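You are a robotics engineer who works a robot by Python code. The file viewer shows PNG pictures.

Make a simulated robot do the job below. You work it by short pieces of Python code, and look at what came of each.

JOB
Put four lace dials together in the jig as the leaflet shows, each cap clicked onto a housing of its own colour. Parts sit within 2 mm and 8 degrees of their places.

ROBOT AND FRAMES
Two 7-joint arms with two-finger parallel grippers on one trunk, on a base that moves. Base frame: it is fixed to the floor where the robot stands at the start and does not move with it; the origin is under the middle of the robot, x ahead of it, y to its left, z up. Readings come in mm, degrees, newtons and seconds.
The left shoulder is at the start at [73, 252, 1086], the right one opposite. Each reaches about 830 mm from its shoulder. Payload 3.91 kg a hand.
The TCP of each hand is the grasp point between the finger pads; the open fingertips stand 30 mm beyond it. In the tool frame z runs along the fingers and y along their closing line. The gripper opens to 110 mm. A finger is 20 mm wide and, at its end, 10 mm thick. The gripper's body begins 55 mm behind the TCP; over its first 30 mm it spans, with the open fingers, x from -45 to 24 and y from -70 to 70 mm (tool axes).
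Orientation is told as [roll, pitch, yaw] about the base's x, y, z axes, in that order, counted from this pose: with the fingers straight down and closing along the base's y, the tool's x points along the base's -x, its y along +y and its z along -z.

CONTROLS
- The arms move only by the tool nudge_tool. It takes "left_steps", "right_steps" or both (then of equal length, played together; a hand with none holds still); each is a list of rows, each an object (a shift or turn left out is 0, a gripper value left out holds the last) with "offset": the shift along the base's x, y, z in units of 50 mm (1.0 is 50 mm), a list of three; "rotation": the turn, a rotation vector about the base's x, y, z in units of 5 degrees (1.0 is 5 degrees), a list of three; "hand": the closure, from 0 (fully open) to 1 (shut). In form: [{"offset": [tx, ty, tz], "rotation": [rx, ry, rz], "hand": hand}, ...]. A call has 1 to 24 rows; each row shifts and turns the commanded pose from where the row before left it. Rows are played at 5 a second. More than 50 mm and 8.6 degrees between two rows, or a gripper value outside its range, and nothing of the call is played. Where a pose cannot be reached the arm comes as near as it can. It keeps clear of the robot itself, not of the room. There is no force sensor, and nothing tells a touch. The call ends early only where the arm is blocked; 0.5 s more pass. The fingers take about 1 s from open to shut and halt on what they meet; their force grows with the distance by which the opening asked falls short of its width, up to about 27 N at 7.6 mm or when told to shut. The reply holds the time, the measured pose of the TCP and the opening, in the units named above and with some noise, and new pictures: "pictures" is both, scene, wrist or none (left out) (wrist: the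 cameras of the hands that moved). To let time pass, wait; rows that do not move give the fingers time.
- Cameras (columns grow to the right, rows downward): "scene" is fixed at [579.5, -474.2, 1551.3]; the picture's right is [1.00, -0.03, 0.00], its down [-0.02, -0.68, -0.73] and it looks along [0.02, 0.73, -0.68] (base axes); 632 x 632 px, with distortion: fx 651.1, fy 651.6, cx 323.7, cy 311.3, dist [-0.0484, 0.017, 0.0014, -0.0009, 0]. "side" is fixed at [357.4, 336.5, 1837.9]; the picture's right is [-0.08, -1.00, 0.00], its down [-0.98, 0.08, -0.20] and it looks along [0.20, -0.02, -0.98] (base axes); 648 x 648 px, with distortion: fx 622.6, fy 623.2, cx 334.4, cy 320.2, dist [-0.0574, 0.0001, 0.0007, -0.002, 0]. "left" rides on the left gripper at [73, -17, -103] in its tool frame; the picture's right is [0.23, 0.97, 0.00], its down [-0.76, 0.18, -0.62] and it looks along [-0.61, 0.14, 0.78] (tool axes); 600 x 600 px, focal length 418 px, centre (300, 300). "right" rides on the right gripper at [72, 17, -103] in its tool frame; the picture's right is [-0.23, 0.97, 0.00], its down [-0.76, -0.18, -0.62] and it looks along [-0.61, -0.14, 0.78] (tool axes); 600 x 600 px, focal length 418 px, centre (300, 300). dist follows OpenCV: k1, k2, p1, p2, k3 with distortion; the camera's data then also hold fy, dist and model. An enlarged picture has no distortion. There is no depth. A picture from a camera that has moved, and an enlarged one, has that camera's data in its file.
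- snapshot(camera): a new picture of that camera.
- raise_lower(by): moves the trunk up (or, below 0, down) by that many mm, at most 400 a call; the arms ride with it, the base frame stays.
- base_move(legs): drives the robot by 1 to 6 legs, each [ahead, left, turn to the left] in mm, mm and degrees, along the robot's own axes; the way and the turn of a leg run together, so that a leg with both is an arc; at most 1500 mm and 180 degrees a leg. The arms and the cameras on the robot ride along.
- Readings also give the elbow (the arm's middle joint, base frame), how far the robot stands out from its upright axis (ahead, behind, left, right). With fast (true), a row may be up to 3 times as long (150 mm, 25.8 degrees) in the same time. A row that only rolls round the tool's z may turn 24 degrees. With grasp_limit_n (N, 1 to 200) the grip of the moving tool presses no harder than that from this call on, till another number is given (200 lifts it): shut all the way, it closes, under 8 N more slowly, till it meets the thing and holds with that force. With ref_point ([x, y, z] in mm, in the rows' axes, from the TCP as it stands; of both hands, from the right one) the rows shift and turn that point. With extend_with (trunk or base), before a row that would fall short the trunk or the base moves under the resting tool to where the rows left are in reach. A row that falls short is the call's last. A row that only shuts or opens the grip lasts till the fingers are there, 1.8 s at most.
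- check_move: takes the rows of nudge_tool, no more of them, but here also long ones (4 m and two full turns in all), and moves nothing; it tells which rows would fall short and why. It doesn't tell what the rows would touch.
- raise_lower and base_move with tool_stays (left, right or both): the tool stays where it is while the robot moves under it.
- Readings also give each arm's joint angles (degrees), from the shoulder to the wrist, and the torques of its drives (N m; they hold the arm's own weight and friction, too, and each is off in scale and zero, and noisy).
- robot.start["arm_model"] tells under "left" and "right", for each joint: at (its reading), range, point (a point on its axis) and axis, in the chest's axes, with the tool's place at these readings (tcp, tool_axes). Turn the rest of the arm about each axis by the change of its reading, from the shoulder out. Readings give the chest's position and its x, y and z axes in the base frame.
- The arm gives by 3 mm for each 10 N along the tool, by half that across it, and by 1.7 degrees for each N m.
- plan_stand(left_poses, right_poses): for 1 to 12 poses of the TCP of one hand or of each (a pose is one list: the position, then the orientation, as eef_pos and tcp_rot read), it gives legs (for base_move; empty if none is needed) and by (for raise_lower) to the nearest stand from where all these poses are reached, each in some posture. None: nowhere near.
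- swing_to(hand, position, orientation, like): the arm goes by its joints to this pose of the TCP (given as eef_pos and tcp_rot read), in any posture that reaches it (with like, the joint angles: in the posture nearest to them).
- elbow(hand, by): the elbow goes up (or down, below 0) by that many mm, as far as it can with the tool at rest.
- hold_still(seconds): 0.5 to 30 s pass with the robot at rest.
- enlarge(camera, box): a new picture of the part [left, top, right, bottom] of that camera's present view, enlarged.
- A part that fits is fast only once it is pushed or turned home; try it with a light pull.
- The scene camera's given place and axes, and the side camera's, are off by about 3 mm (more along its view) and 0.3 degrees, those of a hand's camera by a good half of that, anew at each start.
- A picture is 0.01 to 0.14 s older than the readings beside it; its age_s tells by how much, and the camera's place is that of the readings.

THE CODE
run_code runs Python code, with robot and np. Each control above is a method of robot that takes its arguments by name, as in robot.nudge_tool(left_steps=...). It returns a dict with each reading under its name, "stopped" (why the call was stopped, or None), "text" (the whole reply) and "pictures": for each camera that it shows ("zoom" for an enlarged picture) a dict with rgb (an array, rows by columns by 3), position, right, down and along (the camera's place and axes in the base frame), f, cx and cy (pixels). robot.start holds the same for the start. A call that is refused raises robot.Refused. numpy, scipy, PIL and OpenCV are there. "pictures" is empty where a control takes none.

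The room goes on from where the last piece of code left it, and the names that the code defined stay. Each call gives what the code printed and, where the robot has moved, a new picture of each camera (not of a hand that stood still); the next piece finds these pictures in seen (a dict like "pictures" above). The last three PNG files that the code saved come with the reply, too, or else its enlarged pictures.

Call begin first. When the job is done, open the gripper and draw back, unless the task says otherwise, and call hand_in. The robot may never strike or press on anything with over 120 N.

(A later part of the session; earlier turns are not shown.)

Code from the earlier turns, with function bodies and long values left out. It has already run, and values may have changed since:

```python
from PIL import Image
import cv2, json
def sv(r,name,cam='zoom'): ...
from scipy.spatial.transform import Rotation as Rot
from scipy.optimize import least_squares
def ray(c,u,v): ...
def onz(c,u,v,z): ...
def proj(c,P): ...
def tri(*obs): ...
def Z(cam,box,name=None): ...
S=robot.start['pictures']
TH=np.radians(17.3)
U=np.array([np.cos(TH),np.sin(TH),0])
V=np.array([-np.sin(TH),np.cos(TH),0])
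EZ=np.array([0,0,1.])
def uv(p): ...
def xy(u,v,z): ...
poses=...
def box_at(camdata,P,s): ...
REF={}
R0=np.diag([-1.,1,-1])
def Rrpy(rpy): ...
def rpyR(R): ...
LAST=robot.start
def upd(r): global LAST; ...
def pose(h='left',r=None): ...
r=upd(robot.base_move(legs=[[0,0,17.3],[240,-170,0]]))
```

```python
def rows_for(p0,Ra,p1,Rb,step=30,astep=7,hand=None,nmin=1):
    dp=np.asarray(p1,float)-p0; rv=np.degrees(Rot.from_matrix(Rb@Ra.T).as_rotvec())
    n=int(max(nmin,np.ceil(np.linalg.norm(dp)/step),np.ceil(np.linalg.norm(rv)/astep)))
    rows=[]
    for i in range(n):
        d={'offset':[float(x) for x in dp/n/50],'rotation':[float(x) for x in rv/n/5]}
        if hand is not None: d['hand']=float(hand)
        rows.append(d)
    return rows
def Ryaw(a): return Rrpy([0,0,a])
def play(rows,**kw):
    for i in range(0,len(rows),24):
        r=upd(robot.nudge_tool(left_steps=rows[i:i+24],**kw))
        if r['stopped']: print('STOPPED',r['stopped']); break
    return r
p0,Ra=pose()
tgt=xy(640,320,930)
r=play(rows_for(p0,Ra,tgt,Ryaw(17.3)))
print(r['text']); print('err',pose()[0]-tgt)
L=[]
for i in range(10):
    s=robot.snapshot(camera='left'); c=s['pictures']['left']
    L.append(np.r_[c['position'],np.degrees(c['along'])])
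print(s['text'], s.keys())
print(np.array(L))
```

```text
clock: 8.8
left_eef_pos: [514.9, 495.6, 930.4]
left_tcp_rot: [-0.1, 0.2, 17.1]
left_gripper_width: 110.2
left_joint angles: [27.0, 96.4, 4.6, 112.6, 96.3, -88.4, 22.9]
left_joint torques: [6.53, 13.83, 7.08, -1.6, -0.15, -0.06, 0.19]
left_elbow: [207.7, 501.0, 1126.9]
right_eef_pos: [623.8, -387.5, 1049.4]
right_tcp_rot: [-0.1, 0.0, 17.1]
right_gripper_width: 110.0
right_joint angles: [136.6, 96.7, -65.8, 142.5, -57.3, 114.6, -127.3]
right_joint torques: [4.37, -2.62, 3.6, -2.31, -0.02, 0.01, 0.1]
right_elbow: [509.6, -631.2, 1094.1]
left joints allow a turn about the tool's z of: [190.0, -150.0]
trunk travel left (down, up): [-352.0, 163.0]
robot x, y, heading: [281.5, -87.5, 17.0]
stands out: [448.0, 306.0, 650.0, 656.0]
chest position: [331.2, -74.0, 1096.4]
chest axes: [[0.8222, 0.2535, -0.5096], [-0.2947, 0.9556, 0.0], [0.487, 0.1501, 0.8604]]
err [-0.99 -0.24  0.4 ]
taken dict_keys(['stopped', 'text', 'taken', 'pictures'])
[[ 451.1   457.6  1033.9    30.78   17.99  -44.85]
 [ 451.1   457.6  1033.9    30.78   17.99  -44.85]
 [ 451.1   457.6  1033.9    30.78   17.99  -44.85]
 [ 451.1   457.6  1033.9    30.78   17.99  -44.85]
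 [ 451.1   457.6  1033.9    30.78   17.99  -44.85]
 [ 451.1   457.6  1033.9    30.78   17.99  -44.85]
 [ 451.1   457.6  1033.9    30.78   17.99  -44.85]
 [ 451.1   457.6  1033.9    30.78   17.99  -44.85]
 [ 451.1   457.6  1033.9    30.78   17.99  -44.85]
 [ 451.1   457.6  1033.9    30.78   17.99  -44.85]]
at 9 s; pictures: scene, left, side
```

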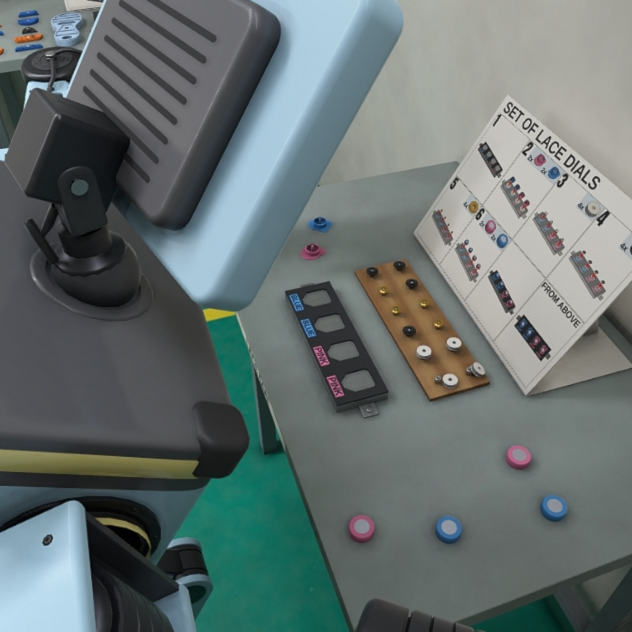

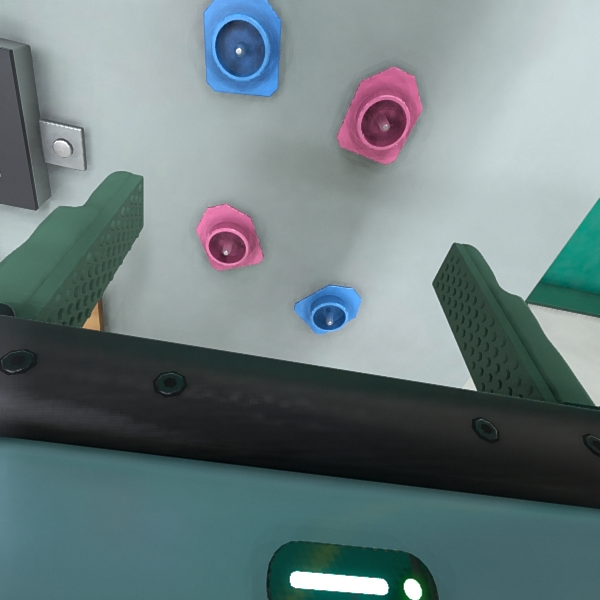

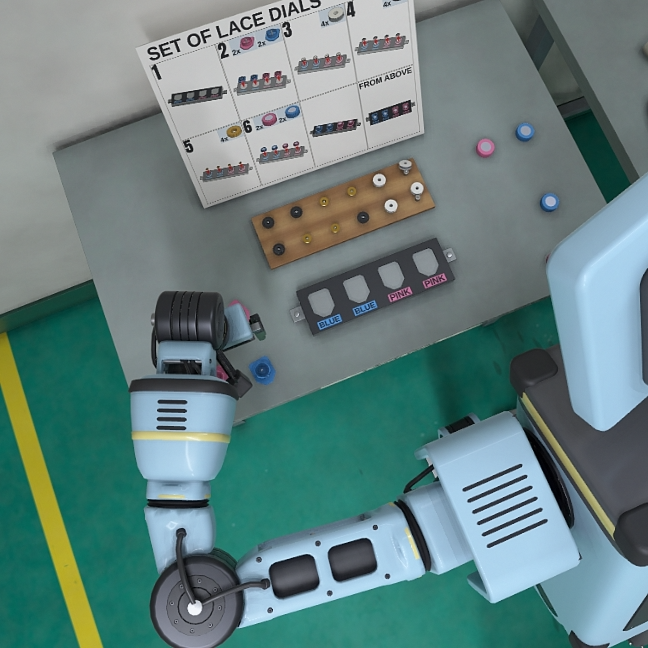

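```python
def camT(c):
    Rc=np.stack([c['right'],c['down'],c['along']],1); u,_,vt=np.linalg.svd(Rc)
    return np.array(c['position'],float),u@vt
def show():
    c=robot.snapshot(camera='left')['pictures']['left']; pc,Rc=camT(c); p,R=pose()
    print(p,LAST['left_tcp_rot'],'cam',pc,'in tool',R.T@(pc-p),np.degrees(Rot.from_matrix(R.T@Rc).as_rotvec()),LAST['clock'])
for i in range(5):
    upd(robot.hold_still(seconds=0.5)); show()
for i in range(3):
    play([{'offset':[0,0,0]}]); show()
for i in range(4):
    play([{'offset':[0.01,0,0]}]); show()
for i in range(4):
    play([{'offset':[0,-0.01,0]}]); show()
for i in range(4):
    play([{'offset':[0,0,-0.01]}]); show()
```

```text
[514.9 495.4 930.7] [-0.1, 0.1, 17.1] cam [ 451.   457.3 1034.1] in tool [  72.46  -17.81 -103.24] [-32.65 -25.79  73.68] 9.3
[514.9 495.4 930.8] [-0.1, 0.1, 17.1] cam [ 451.   457.3 1034.2] in tool [  72.46  -17.81 -103.24] [-32.65 -25.81  73.67] 9.8
[514.9 495.4 930.8] [-0.1, 0.1, 17.1] cam [ 451.   457.3 1034.2] in tool [  72.46  -17.81 -103.24] [-32.65 -25.8   73.67] 10.3
[514.9 495.4 930.8] [-0.1, 0.1, 17.1] cam [ 451.   457.3 1034.2] in tool [  72.46  -17.81 -103.24] [-32.65 -25.8   73.67] 10.8
[514.9 495.4 930.8] [-0.1, 0.1, 17.1] cam [ 451.   457.3 1034.2] in tool [  72.46  -17.81 -103.24] [-32.65 -25.8   73.67] 11.3
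[514.9 495.4 930.8] [-0.1, 0.1, 17.1] cam [ 451.   457.3 1034.2] in tool [  72.46  -17.81 -103.24] [-32.65 -25.8   73.67] 11.6
[514.9 495.4 930.8] [-0.1, 0.1, 17.1] cam [ 451.   457.3 1034.2] in tool [  72.46  -17.81 -103.24] [-32.66 -25.8   73.67] 11.9
[514.9 495.4 930.8] [-0.1, 0.1, 17.1] cam [ 451.   457.3 1034.2] in tool [  72.46  -17.81 -103.24] [-32.65 -25.8   73.67] 12.2
[514.9 495.4 930.8] [-0.1, 0.1, 17.1] cam [ 451.   457.3 1034.2] in tool [  72.46  -17.81 -103.24] [-32.65 -25.8   73.67] 12.5
[515.4 495.9 930.5] [-0.1, 0.1, 17.1] cam [ 451.5  457.9 1034. ] in tool [  72.43  -17.71 -103.34] [-32.63 -25.78  73.67] 13.1
[516.1 498.3 930.1] [-0.1, 0.0, 17.2] cam [ 453.3  459.2 1033.7] in tool [  71.55  -18.96 -103.57] [-32.63 -25.78  73.82] 13.8
[515.6 497.9 929.9] [-0.1, 0.1, 17.1] cam [ 452.9  458.8 1033.5] in tool [  71.61  -19.12 -103.44] [-32.68 -25.82  73.72] 14.1
[515.6 497.8 929.9] [-0.1, 0.1, 17.1] cam [ 452.9  458.8 1033.5] in tool [  71.58  -19.02 -103.44] [-32.66 -25.82  73.72] 14.4
[515.8 495.2 929.7] [-0.1, 0.1, 17.1] cam [ 451.8  457.6 1034.1] in tool [  72.41  -17.3  -104.24] [-32.56 -25.83  73.7 ] 14.9
[515.9 495.3 929.8] [-0.1, 0.1, 17.1] cam [ 451.8  457.6 1034.1] in tool [  72.53  -17.37 -104.14] [-32.57 -25.83  73.69] 15.2
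[516.9 494.1 927.7] [-0.1, 0.1, 17.1] cam [ 452.4  457.2 1033.3] in tool [  72.68  -16.49 -105.44] [-32.64 -25.84  73.79] 15.6
[516.8 494.1 927.6] [-0.1, 0.1, 17.1] cam [ 452.4  457.2 1033.2] in tool [  72.59  -16.52 -105.44] [-32.64 -25.83  73.79] 15.9
[516.8 494.2 927.6] [-0.1, 0.1, 17.1] cam [ 452.4  457.2 1033.2] in tool [  72.62  -16.61 -105.44] [-32.63 -25.83  73.78] 16.2
[516.9 493.6 927.9] [-0.1, 0.1, 17.1] cam [ 452.   457.6 1031.7] in tool [  72.8   -15.51 -103.65] [-32.67 -25.87  73.7 ] 16.6
[516.8 493.5 927.9] [-0.1, 0.1, 17.1] cam [ 452.   457.6 1031.6] in tool [  72.67  -15.44 -103.55] [-32.67 -25.86  73.71] 16.9
at 17 s; pictures: scene, side
```

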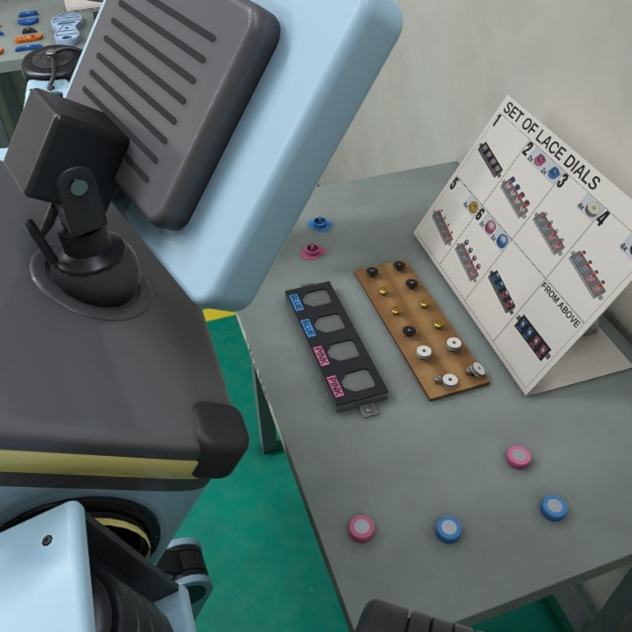

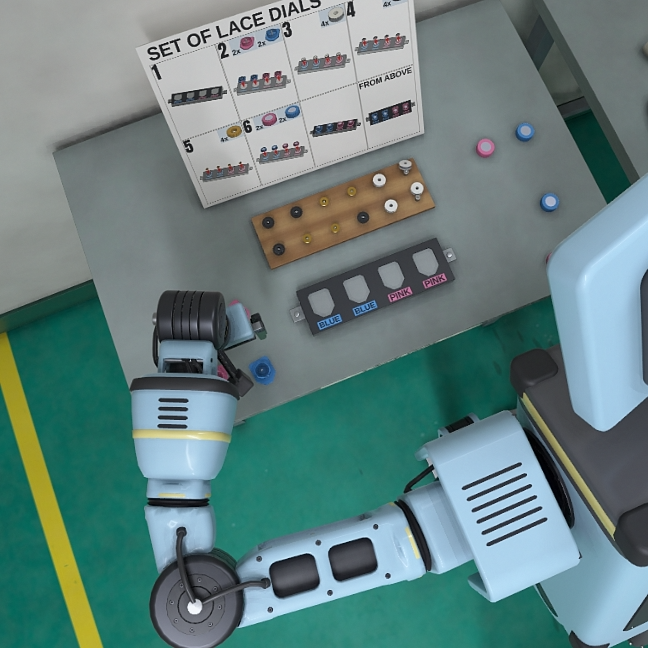

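```python
def snap(cam='left'): return robot.snapshot(camera=cam)['pictures'][cam]
def ZP(P,s=100,cam='left',name=None,c=None):
    c=c or snap(cam); return Z(cam,box_at(c,P,s),name)
def hsv(c): return cv2.cvtColor(c['rgb'],cv2.COLOR_RGB2HSV)
def blob_centroid(c,col):
    H=hsv(c)
    m=((H[...,1]>70)&((H[...,0]>150) if col=='p' else ((H[...,0]>95)&(H[...,0]<120)))).astype(np.uint8)
    cs,_=cv2.findContours(m,cv2.RETR_EXTERNAL,cv2.CHAIN_APPROX_NONE); k=max(cs,key=cv2.contourArea); M=cv2.moments(k)
    return M['m10']/M['m00'],M['m01']/M['m00']
Pn=np.array([482.4,520.6,820])
rng=np.random.default_rng(0)
for i in range(12):
    d=rng.normal(size=3)*(0.015 if i<8 else 0.06)
    play([{'offset':[float(x) for x in d]}])
    c=ZP(Pn,130,name='a.png'); u,v=blob_centroid(c,'p'); p,R=pose(); pc,Rc=camT(c)
    q=onz(c,u,v,815)
    print('cmd',d*50,'tcp',p,'cam',pc,'pt by cam',q,'pt by tcp',q+(p+R@np.array([72.4,-17.3,-103.6])-pc))
```

```text
cmd [ 0.09 -0.1   0.48] tcp [516.8 493.5 927.9] cam [ 452.   457.6 1031.6] pt by cam [480.15 522.34 815.  ] pt by tcp [480.96 520.64 815.06]
cmd [ 0.08 -0.4   0.27] tcp [517.4 493.5 927.6] cam [ 452.8  455.5 1031.8] pt by cam [480.4  521.16 815.  ] pt by tcp [481.01 521.56 814.56]
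cmd [ 0.98  0.71 -0.53] tcp [518.6 494.4 927.7] cam [ 453.1  457.4 1029.9] pt by cam [479.16 520.71 815.  ] pt by tcp [480.91 520.05 816.68]
cmd [-0.95 -0.47  0.03] tcp [517.1 492.6 927.7] cam [ 452.4  457.2 1030.8] pt by cam [479.87 522.32 815.  ] pt by tcp [480.41 520.07 815.53]
cmd [-1.74 -0.16 -0.93] tcp [514.8 494.5 927.1] cam [ 450.4  455.8 1029. ] pt by cam [479.54 520.33 815.  ] pt by tcp [479.95 521.44 816.86]
cmd [-0.55 -0.41 -0.24] tcp [515.  494.4 927.5] cam [ 450.5  455.7 1029.3] pt by cam [479.56 520.34 815.  ] pt by tcp [480.07 521.45 816.96]
cmd [ 0.31  0.78 -0.1 ] tcp [515.  494.5 927.5] cam [ 450.5  455.8 1029.3] pt by cam [479.53 520.39 815.  ] pt by tcp [480.03 521.5  816.96]
cmd [ 1.02 -0.5   0.26] tcp [515.  494.5 927.5] cam [ 450.5  455.8 1029.3] pt by cam [479.53 520.38 815.  ] pt by tcp [480.04 521.48 816.96]
cmd [ 2.71  0.28 -2.23] tcp [519.6 493.8 925. ] cam [ 454.7  456.4 1027. ] pt by cam [480.09 520.91 815.  ] pt by tcp [481.   520.71 816.76]
cmd [-2.77 -1.37  0.66] tcp [516.9 491.4 925. ] cam [ 451.4  455.8 1028.5] pt by cam [478.96 521.71 815.  ] pt by tcp [480.29 519.66 815.13]
cmd [-3.03 -0.63 -0.48] tcp [514.2 492.2 924.6] cam [ 448.6  455.2 1028.2] pt by cam [478.88 521.52 815.  ] pt by tcp [480.33 520.93 815.06]
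cmd [1.62 0.64 1.07] tcp [514.2 491.5 925.8] cam [ 451.   454.5 1029.2] pt by cam [480.48 521.01 815.  ] pt by tcp [479.91 520.29 815.45]
at 22 s; pictures: scene, side, a.png
```

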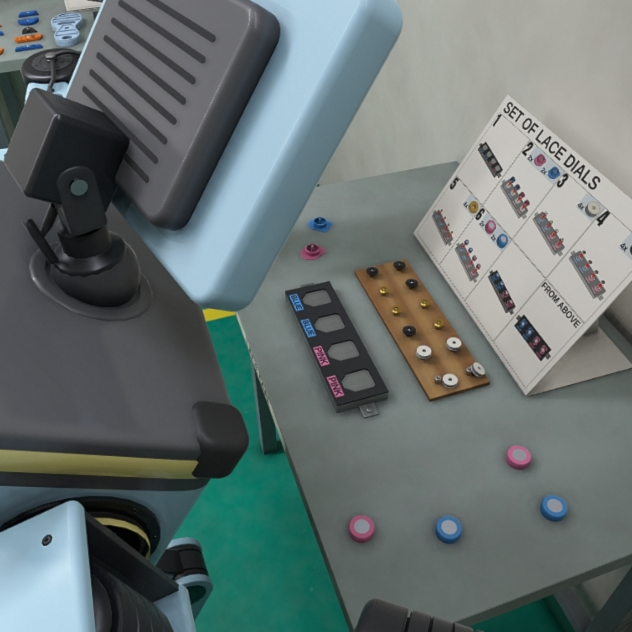

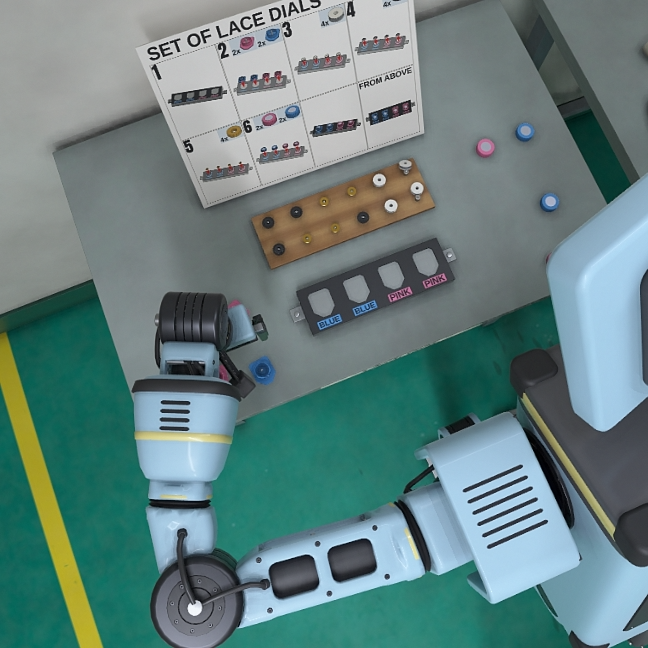

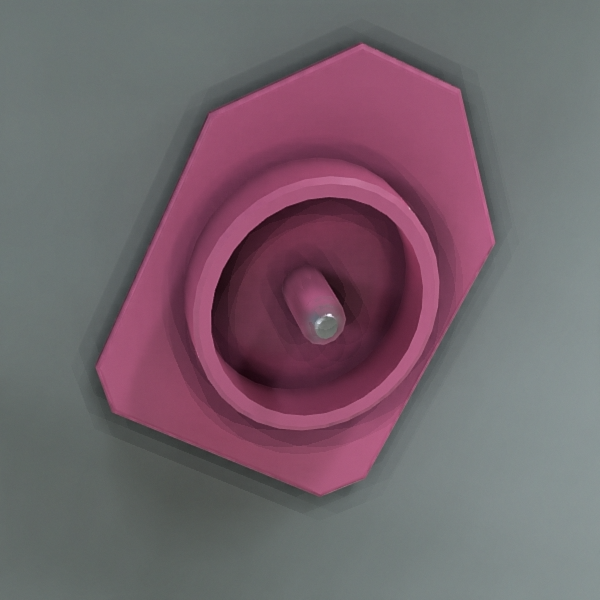

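```python
pk=np.array([uv(onz(REF['j0','side'],*p,828)) for p in [(336,230),(357,240),(397,338),(373,394),(331,412),(267,386),(229,291),(238,269)]]); print(pk)
hp=np.array([onz(c,*p,814) for p in [(362,43),(460,88),(495,243),(369,479),(322,495),(113,414),(96,370),(208,114)]]); print(hp); print(np.linalg.norm(hp-np.roll(hp,1,0),axis=1))
CMD=[pose()[0].copy(),pose()[1].copy()]
def go(P=None,R=None,hand=None,step=30,astep=7,nmin=1,rebase=False,**kw):
    # absolute move on the tracked commanded pose
    if rebase: CMD[0],CMD[1]=pose()
    P=CMD[0] if P is None else np.asarray(P,float); R=CMD[1] if R is None else R
    r=play(rows_for(CMD[0],CMD[1],P,R,step,astep,hand,nmin),**kw)
    CMD[0],CMD[1]=P.copy(),R.copy()
    e=pose()[0]-P
    if np.linalg.norm(e)>4 or r['stopped']: print('!! off by',e,[l for l in r['text'].split('\n') if 'short' in l or 'block' in l])
    return r
VIEWS=[]
def view(pts,s=150,tag=''):
    upd(robot.hold_still(seconds=0.5))
    w=snap(); zs=[]
    for P in pts:
        u,v=proj(w,P)[0]
        if 20<u<580 and 20<v<380: zs.append(ZP(P,s,c=w))
    d=dict(w=w,z=zs,tcp=pose(),tag=tag,cmd=(CMD[0].copy(),CMD[1].copy())); return d
POCK=[xy(668,v,827) for v in (145,82,20,-42)]
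for u,v,z,yaw in [(660,115,930,17.3),(655,50,900,17.3),(660,-10,930,17.3),(660,50,930,-25),(660,50,930,-70)]:
    go(xy(u,v,z),Ryaw(yaw)); VIEWS.append(view(POCK)); print(pose()[0]-CMD[0],LAST['left_tcp_rot'],LAST['left_joint angles'],len(VIEWS[-1]['z']))
def mosaic(ims,name,n=3,sz=500):
    ims=[cv2.resize(np.ascontiguousarray(i),(sz,sz),interpolation=cv2.INTER_AREA) for i in ims]
    while len(ims)%n: ims.append(np.zeros((sz,sz,3),np.uint8))
    Image.fromarray(np.vstack([np.hstack(ims[i:i+n]) for i in range(0,len(ims),n)])).save(name)
mosaic([v['w']['rgb'] for v in VIEWS]+[VIEWS[1]['z'][1]['rgb']],'a.png')
```

```text
[[687.27 132.73 828.  ]
 [682.59 128.53 828.  ]
 [653.55 128.67 828.  ]
 [641.76 140.33 828.  ]
 [641.41 152.52 828.  ]
 [654.36 165.71 828.  ]
 [682.36 165.56 828.  ]
 [687.1  161.1  828.  ]]
[[460.5  513.02 814.  ]
 [458.72 524.11 814.  ]
 [468.3  537.04 814.  ]
 [495.02 541.62 814.  ]
 [499.2  538.16 814.  ]
 [503.55 512.29 814.  ]
 [500.48 507.97 814.  ]
 [473.45 503.55 814.  ]]
[16.04 11.23 16.09 27.11  5.43 26.23  5.3  27.39]
[ 0.16  0.44 -0.7 ] [0.2, -0.4, 17.7] [-6.6, 131.9, 30.7, 124.7, 110.5, -61.1, 54.2] 3
[-0.8   0.08 -0.1 ] [0.1, -0.4, 17.7] [-18.2, 138.8, 41.4, 126.3, 105.4, -58.8, 68.3] 4
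[0.78 0.08 0.  ] [0.1, -0.4, 17.7] [-26.5, 143.3, 57.9, 122.4, 106.9, -67.8, 75.6] 4
[0.13 0.29 0.4 ] [0.4, -0.4, -24.6] [-29.9, 130.3, 61.3, 124.9, 102.1, -75.1, 27.3] 4
[0.23 0.39 0.4 ] [0.2, -0.2, -69.8] [-32.8, 129.4, 64.7, 124.5, 101.5, -77.1, -18.0] 3
at 33 s; pictures: scene, left, side, a.png
```

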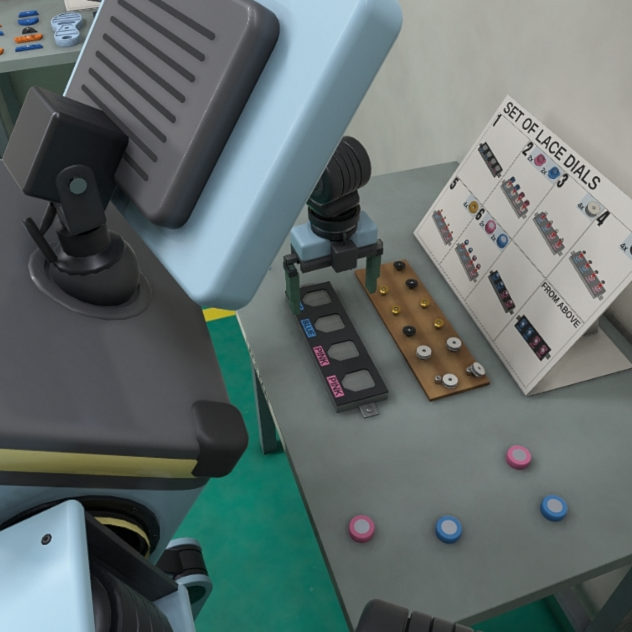

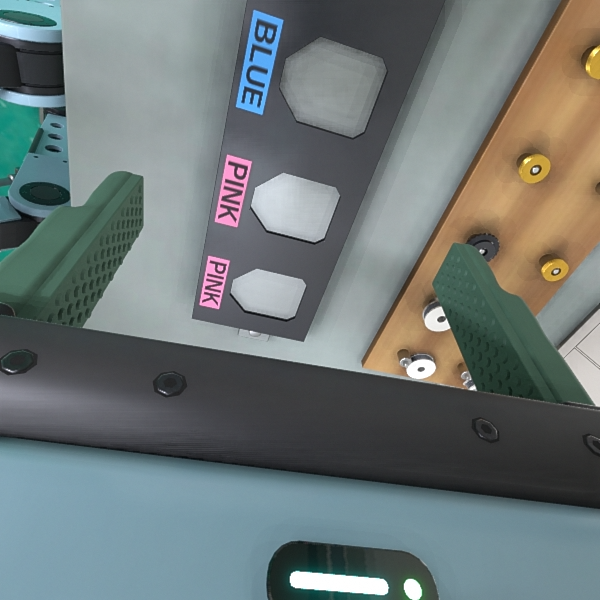

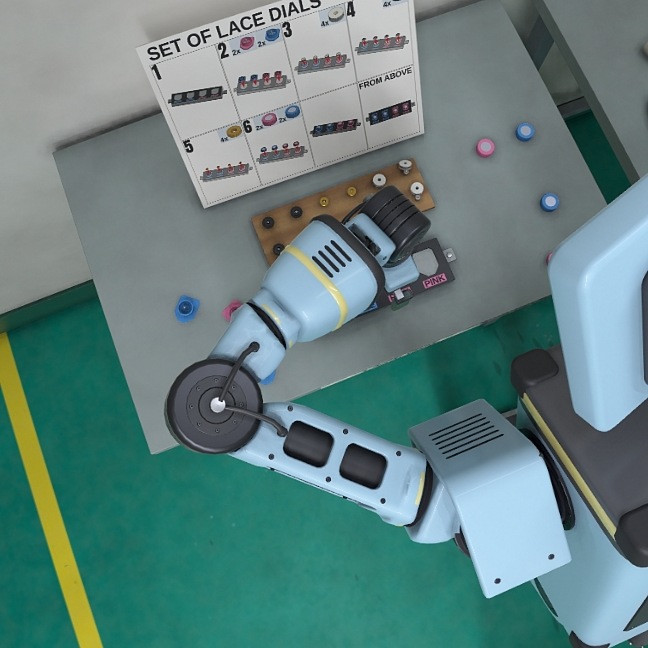

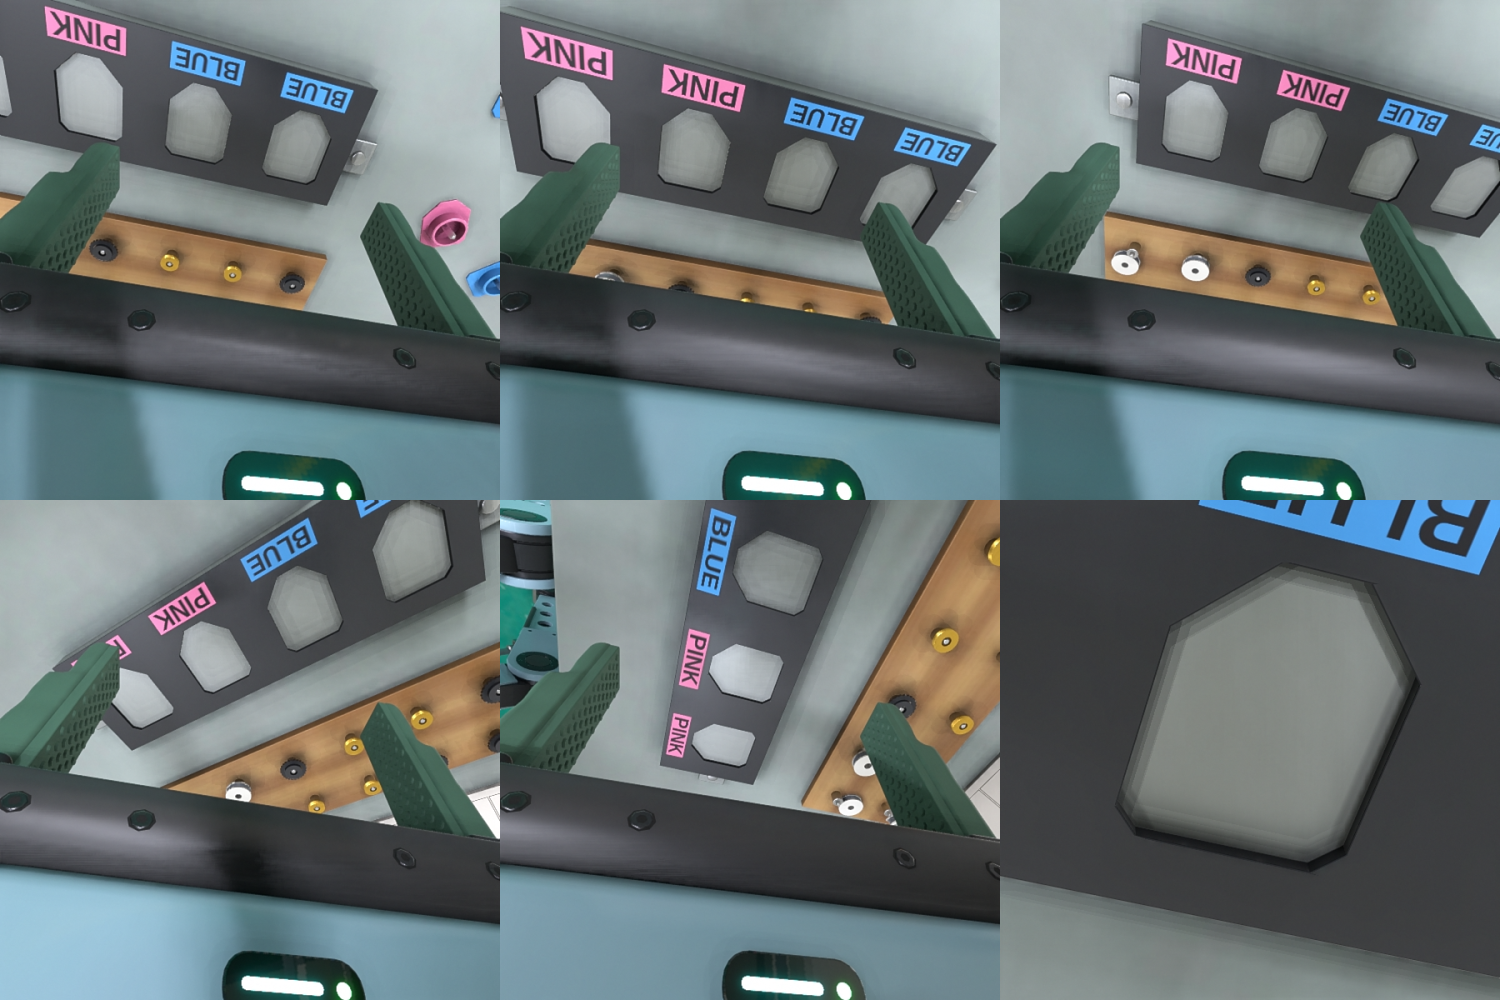

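```python
print(VIEWS[1]['z'][1]['cx'],VIEWS[1]['z'][1]['f'],box_at(VIEWS[1]['w'],POCK[1],150))
# take out the constant offset between my tracked command and the measured pose
dR=Rot.from_matrix([v['tcp'][1]@v['cmd'][1].T for v in VIEWS]).mean().as_matrix(); print(np.degrees(Rot.from_matrix(dR).as_rotvec()))
for u,v,z,yaw in [(650,10,900,-70),(650,90,950,-100),(640,80,900,-20),(630,50,960,17.3),(640,30,920,60),(650,60,930,100),(650,110,905,100),(640,100,900,45),(640,60,1000,17.3)]:
    go(xy(u,v,z),Ryaw(yaw)); VIEWS.append(view([])); print(pose()[0]-CMD[0],LAST['left_tcp_rot'],LAST['left_joint angles'])
mosaic([v['w']['rgb'] for v in VIEWS[5:]],'a.png')
```

```text
76.0 1670.7 [281, 146, 431, 296]
[ 0.16 -0.36  0.36]
[1.28 0.96 0.  ] [0.2, -0.2, -69.8] [-36.1, 136.5, 63.5, 125.8, 98.2, -72.1, -9.9]
[0.97 1.68 0.  ] [-0.1, -0.3, -99.7] [-28.2, 121.5, 64.9, 126.2, 104.1, -82.2, -53.7]
[0.74 2.   1.5 ] [0.1, -0.2, -19.6] [-32.2, 123.3, 59.0, 129.4, 96.4, -74.8, 31.1]
[ 1.17 -0.18  1.8 ] [-0.2, -0.3, 17.3] [-24.5, 128.3, 62.5, 129.8, 106.8, -77.6, 71.5]
[1.27 2.64 1.3 ] [0.2, -0.4, 60.2] [-27.6, 134.2, 57.8, 128.2, 102.3, -71.1, 117.3]
[1.35 0.42 0.8 ] [0.2, -0.2, 100.4] [-23.0, 130.4, 53.6, 126.5, 104.7, -71.5, 150.4]
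[ 0.72 -1.02 -0.8 ] [0.2, -0.2, 100.4] [-23.4, 122.1, 49.1, 127.0, 99.4, -72.1, 144.2]
[0.29 0.6  1.2 ] [0.1, -0.3, 45.4] [-25.1, 122.3, 50.7, 129.3, 97.8, -71.9, 92.5]
[ 0.3   1.99 -0.4 ] [0.0, -0.6, 18.0] [-17.2, 127.6, 61.2, 126.3, 112.9, -80.8, 66.5]
at 51 s; pictures: scene, left, side, a.png
```

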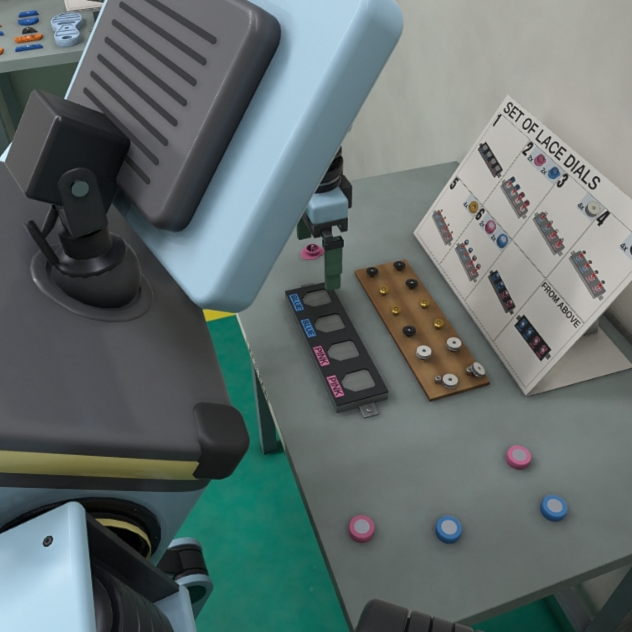

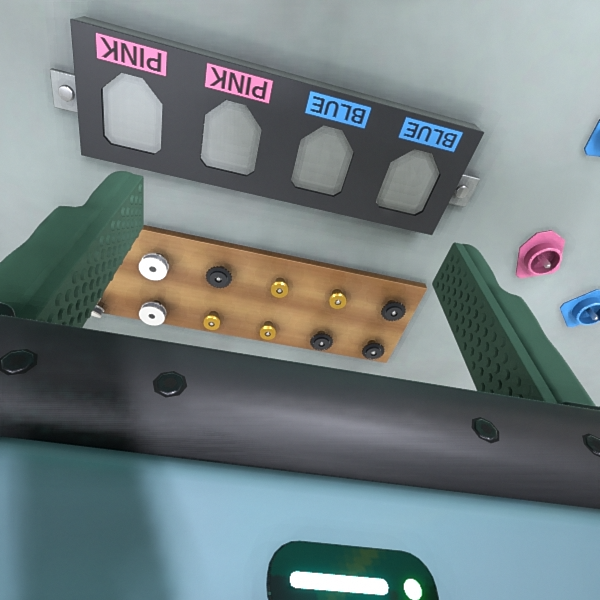

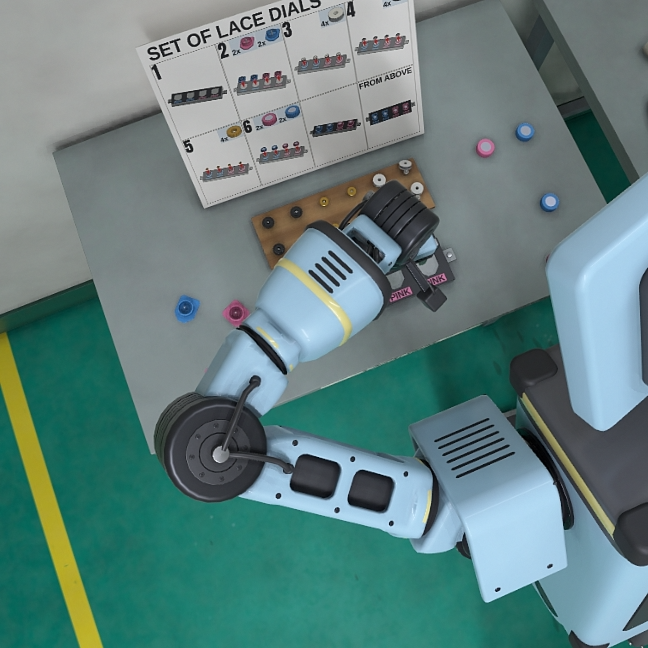

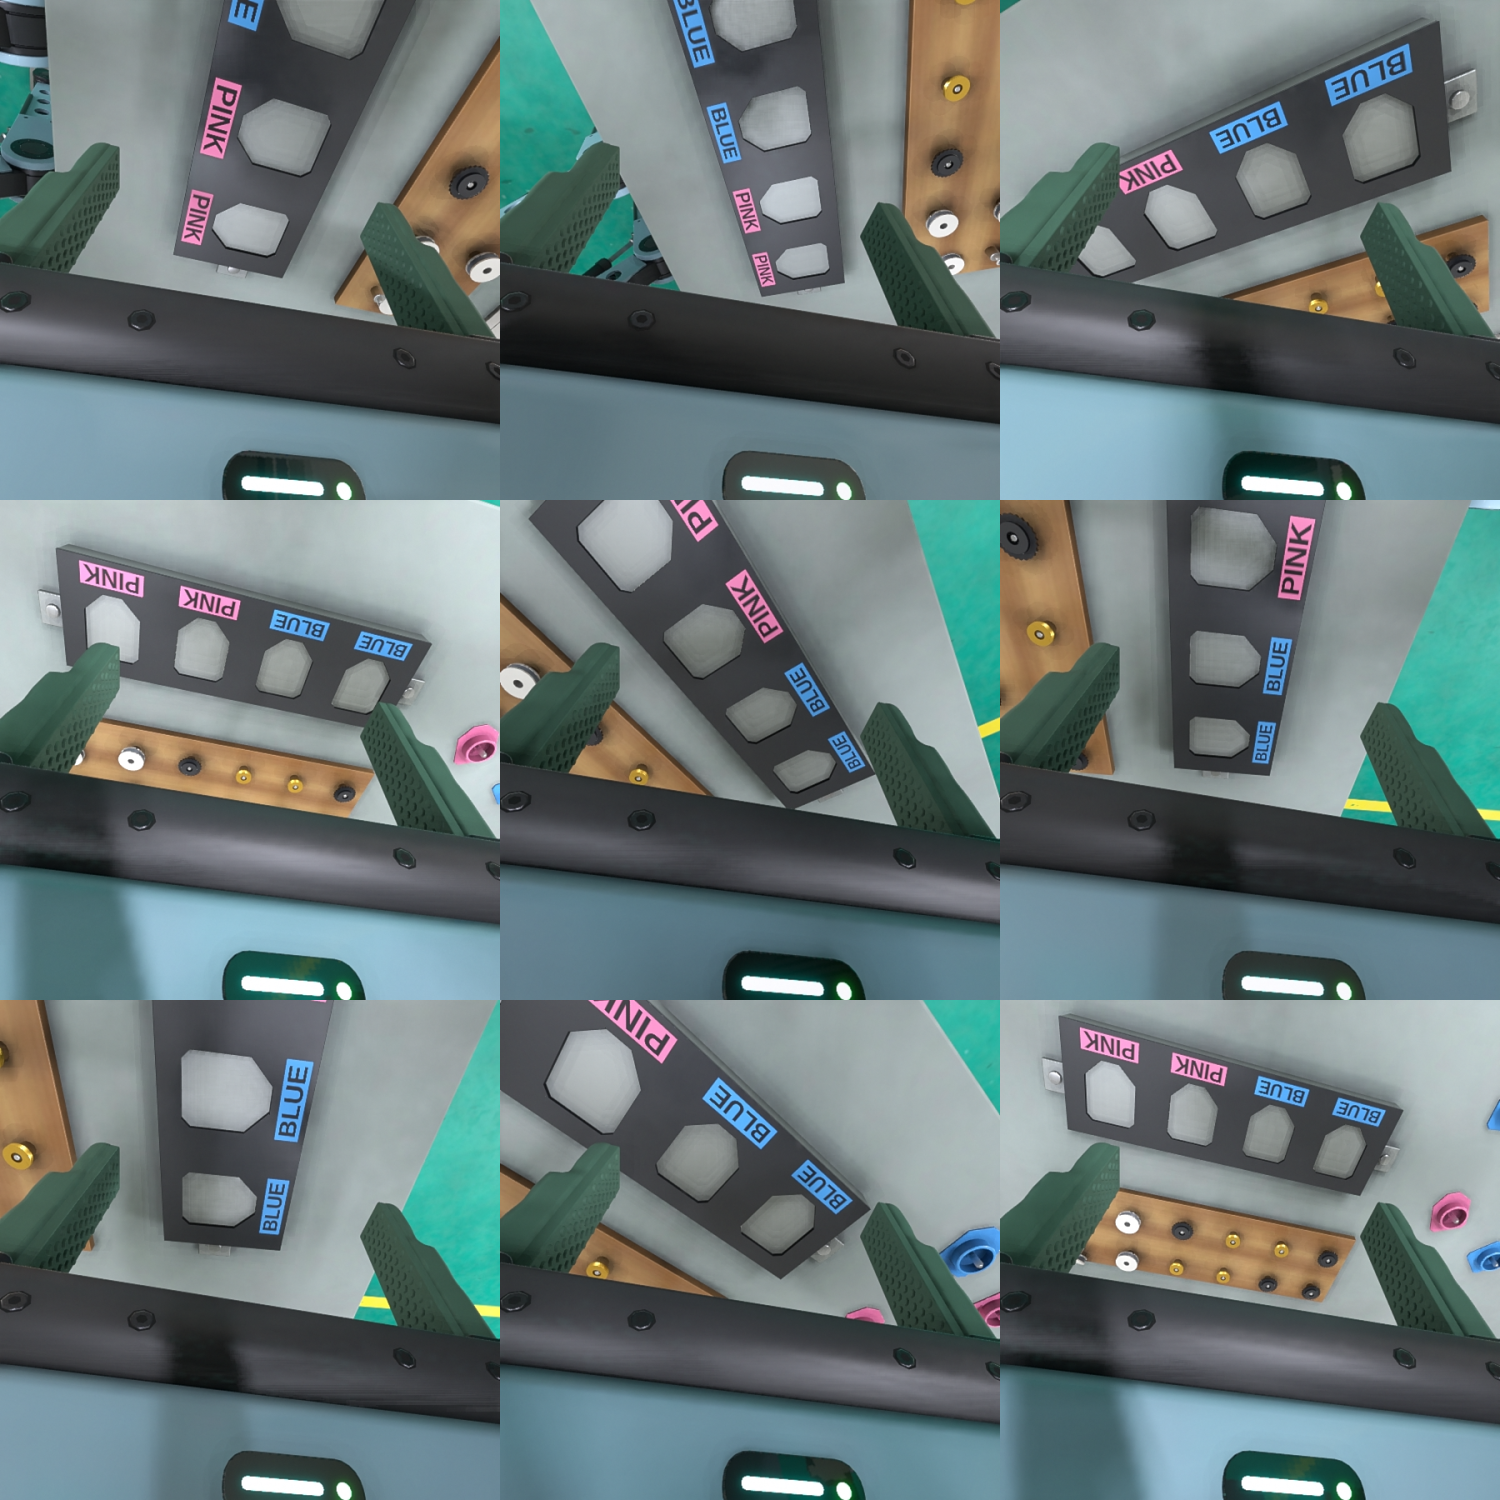

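```python
from scipy.ndimage import map_coordinates, gaussian_filter, gaussian_filter1d
def samp(img,pts):  # pts in corner convention
    x=pts[...,0]-0.5; y=pts[...,1]-0.5
    if img.ndim==2: return map_coordinates(img,[y,x],order=1,mode='nearest')
    return np.stack([map_coordinates(img[...,k],[y,x],order=1,mode='nearest') for k in range(img.shape[2])],-1)
def find_edges(img,pts,nrm,rng_,sig=1.0,pol=None,st=0.25,prior=None):
    t=np.arange(-rng_-2*sig,rng_+2*sig+1e-6,st)
    tan=np.stack([-nrm[:,1],nrm[:,0]],1)
    pr=sum(samp(img,pts[:,None]+t[None,:,None]*nrm[:,None]+o*tan[:,None]) for o in (-1,0,1))/3
    g=gaussian_filter1d(pr,sig/st,axis=1,order=1,mode='nearest')/st
    if g.ndim==3:
        m=np.linalg.norm(g,axis=2)
        if pol is not None: m=m*(np.sign(g.sum(2))==pol)
    else: m=np.abs(g) if pol is None else pol*g
    m=m*(np.abs(t)<=rng_)
    w=m if prior is None else m*np.exp(-0.5*(t/prior)**2)
    i=np.clip(w.argmax(1),1,len(t)-2); k=np.arange(len(pts))
    for _ in range(4):
        i=np.clip(i+(m[k,np.clip(i+1,0,len(t)-1)]>m[k,i])-(m[k,i-1]>m[k,i]).astype(int),1,len(t)-2)
    a,b,c_=m[k,i-1],m[k,i],m[k,i+1]; den=a-2*b+c_
    off=np.where(np.abs(den)>1e-9,0.5*(a-c_)/np.where(np.abs(den)>1e-9,den,1),0)
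    tt=t[i]+np.clip(off,-1,1)*st
    ok=(np.abs(tt)<rng_-st)
    return pts+tt[:,None]*nrm,b*ok
def label_quads(w):
    H=hsv(w); out=[]; img=w['rgb'].astype(np.float32).sum(2)
    for col,m in [('p',(H[...,1]>60)&(H[...,0]>150)&(H[...,2]>140)),('b',(H[...,1]>100)&(H[...,0]>98)&(H[...,0]<115)&(H[...,2]>150))]:
        m=m.astype(np.uint8); m[385:]=0; m=cv2.morphologyEx(m,cv2.MORPH_CLOSE,np.ones((3,3),np.uint8))
        for k in cv2.findContours(m,cv2.RETR_EXTERNAL,cv2.CHAIN_APPROX_NONE)[0]:
            k=cv2.convexHull(k)
            if cv2.contourArea(k)<500 or k.min()<3 or k.max()>596: continue
            q=cv2.approxPolyDP(k,4,True)[:,0].astype(float)+0.5
            if len(q)!=4: continue
            W=np.array([uv(onz(w,*p,827)) for p in q]); d=W.max(0)-W.min(0)
            if not(11<d[0]<17 and 38<d[1]<50 and 615<W[:,0].mean()<645): continue
            for it in range(2):
                ls=[]
                for j in range(4):
                    a,b=q[j],q[(j+1)%4]; n=np.array([b[1]-a[1],a[0]-b[0]]); n/=np.linalg.norm(n)
                    if n@(a-q.mean(0))<0: n=-n
                    pts=a+np.linspace(.12,.88,25)[:,None]*(b-a)
                    e,s=find_edges(img,pts,np.tile(n,(25,1)),2.2 if it==0 else 1,0.6,pol=-1)
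                    e=e[s>0.3*np.median(s)] if np.median(s)>0 else pts
                    vx,vy,x0,y0=cv2.fitLine(e.astype(np.float32),cv2.DIST_HUBER,0.2,.001,.001)[:,0]
                    ls.append(np.array([vy,-vx,vx*y0-vy*x0],float))
                q=np.array([(lambda x:x[:2]/x[2])(np.cross(ls[j-1],ls[j])) for j in range(4)])
            W=np.array([uv(onz(w,*p,827)) for p in q]); m_=W.mean(0)
            idx=int(round((147-m_[1])/63))
            for p,ww in zip(q,W): out.append((idx,np.sign(ww[0]-m_[0]),np.sign(ww[1]-m_[1]),p[0],p[1]))
    return np.array(out)
for v in VIEWS: v['q']=label_quads(v['w'])
print([len(v['q'])//4 for v in VIEWS])
def pr_(pc,Rc,f,cx,cy,P):
    X=(P-pc)@Rc; return np.stack([cx+f*X[:,0]/X[:,2],cy+f*X[:,1]/X[:,2]],1)
F0=1670.7/4
def labpts(q,J):
    x,y,z,a,pitch,hw,hl=J; Uj=np.array([np.cos(a),np.sin(a),0]); Vj=np.array([-np.sin(a),np.cos(a),0])
    return np.array([x,y,z])+(q[:,1]*hw)[:,None]*Uj+((1.5-q[:,0])*pitch+q[:,2]*hl)[:,None]*Vj
TC0=np.array([72.4,-17.3,-103.6])
VV=[v for v in VIEWS if len(v['q'])>=8]
def res(x,sr=0.03):
    J=x[:7]; dr=Rot.from_rotvec(np.radians(x[7:10])).as_matrix(); tc=x[10:13]; r=[(tc-TC0)/1.5]
    for i,v in enumerate(VV):
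        d=x[13+6*i:19+6*i]; pg,Rg=camT(v['w']); p,R=v['tcp']
        Rc=Rg@dr@Rot.from_rotvec(np.radians(d[3:])).as_matrix()
        p1=p+R@tc; p2=pg+R@(tc-TC0); pc=(p1+p2)/2+d[:3]
        r+= [(pr_(pc,Rc,F0,300,300,labpts(v['q'],J))-v['q'][:,3:]).ravel()/0.12,d[:3]/0.45,d[3:]/sr]
    return np.concatenate(r)
x0=np.r_[xy(631,52,827),TH,63,7,22,0,0,0,TC0,np.zeros(6*len(VV))]
sol=least_squares(res,x0,loss='soft_l1',x_scale='jac'); x=sol.x
cov=np.linalg.inv(sol.jac.T@sol.jac); sd=np.sqrt(np.diag(cov))
print('J',x[:7],np.degrees(x[3]),sd[:7],'\ndr',x[7:10],sd[7:10],'tc',x[10:13],sd[10:13]); print(np.round(x[13:].reshape(-1,6),3)); print('rms',np.sqrt(np.mean(res(x)**2)))
print('cam in tool avg',np.mean([v['tcp'][1].T@(camT(v['w'])[0]-v['tcp'][0]) for v in VIEWS],0),np.std([v['tcp'][1].T@(camT(v['w'])[0]-v['tcp'][0]) for v in VIEWS],0))
print(np.std([np.degrees(Rot.from_matrix(v['tcp'][1].T@camT(v['w'])[1]).as_rotvec()) for v in VIEWS],0))
```

```text
[3, 3, 3, 2, 2, 2, 3, 1, 3, 3, 3, 2, 1, 4]
J [587.01 237.71 817.19   0.3   64.24   6.63  20.19] 16.904172263716845 [0.22 0.21 1.73 0.   0.25 0.03 0.08] 
dr [0.39 0.04 0.17] [0.05 0.15 0.18] tc [  73.01  -17.93 -103.59] [0.39 0.34 1.5 ]
[[ 0.1   0.46 -0.06 -0.01 -0.    0.02]
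 [ 0.66 -0.39  0.47 -0.   -0.01 -0.01]
 [ 0.06 -0.1  -0.22 -0.   -0.   -0.  ]
 [-0.17 -0.34 -0.03  0.   -0.01  0.01]
 [ 0.42  0.48 -0.11  0.    0.02 -0.01]
 [-0.15  0.92  0.56  0.01 -0.01  0.02]
 [-0.14 -0.18  0.86 -0.01  0.   -0.01]
 [ 0.52 -0.13 -0.55  0.   -0.   -0.03]
 [-0.28 -1.26 -0.46  0.01 -0.01  0.02]
 [-0.51  0.07  0.19 -0.01 -0.01  0.01]
 [ 0.02  0.18 -0.01  0.   -0.    0.  ]
 [-0.2   0.09 -0.2   0.    0.03 -0.02]]
rms 0.552294935550322
cam in tool avg [  72.1   -16.76 -103.17] [0.54 1.1  0.79]
[0.08 0.09 0.09]
at 51 s; pictures: none, as the robot has not moved
```

```python
import time
go(xy(660,260,900),Ryaw(-72.7))
FV=[]
for h in [0.0,0.35,0.6,0.75,0.9,1.0]:
    go(hand=h); upd(robot.hold_still(seconds=0.5))
    w=snap(); wd=LAST['left_gripper_width']; p,R=pose(); pg,Rg=camT(w)
    zs=[ZP(pg+R@(np.array([0,s*(wd/2+3),27])-TC0),100,c=w) for s in (-1,1)]
    FV.append(dict(h=h,wd=wd,w=w,z=zs,tcp=(p,R))); print(h,wd)
mosaic([f['z'][k]['rgb'] for f in FV[:3] for k in (0,1)],'a.png',n=2,sz=600)
mosaic([f['z'][k]['rgb'] for f in FV[3:] for k in (0,1)],'b.png',n=2,sz=600)
c=ZP(pose()[0]+[0,0,-20],104,'scene',name='c.png')
```

```text
0.0 110.2
0.35 72.2
0.6 44.1
0.75 27.9
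0.9 11.0
1.0 0.0
at 61 s; pictures: scene, left, side, a.png, b.png, c.png
```

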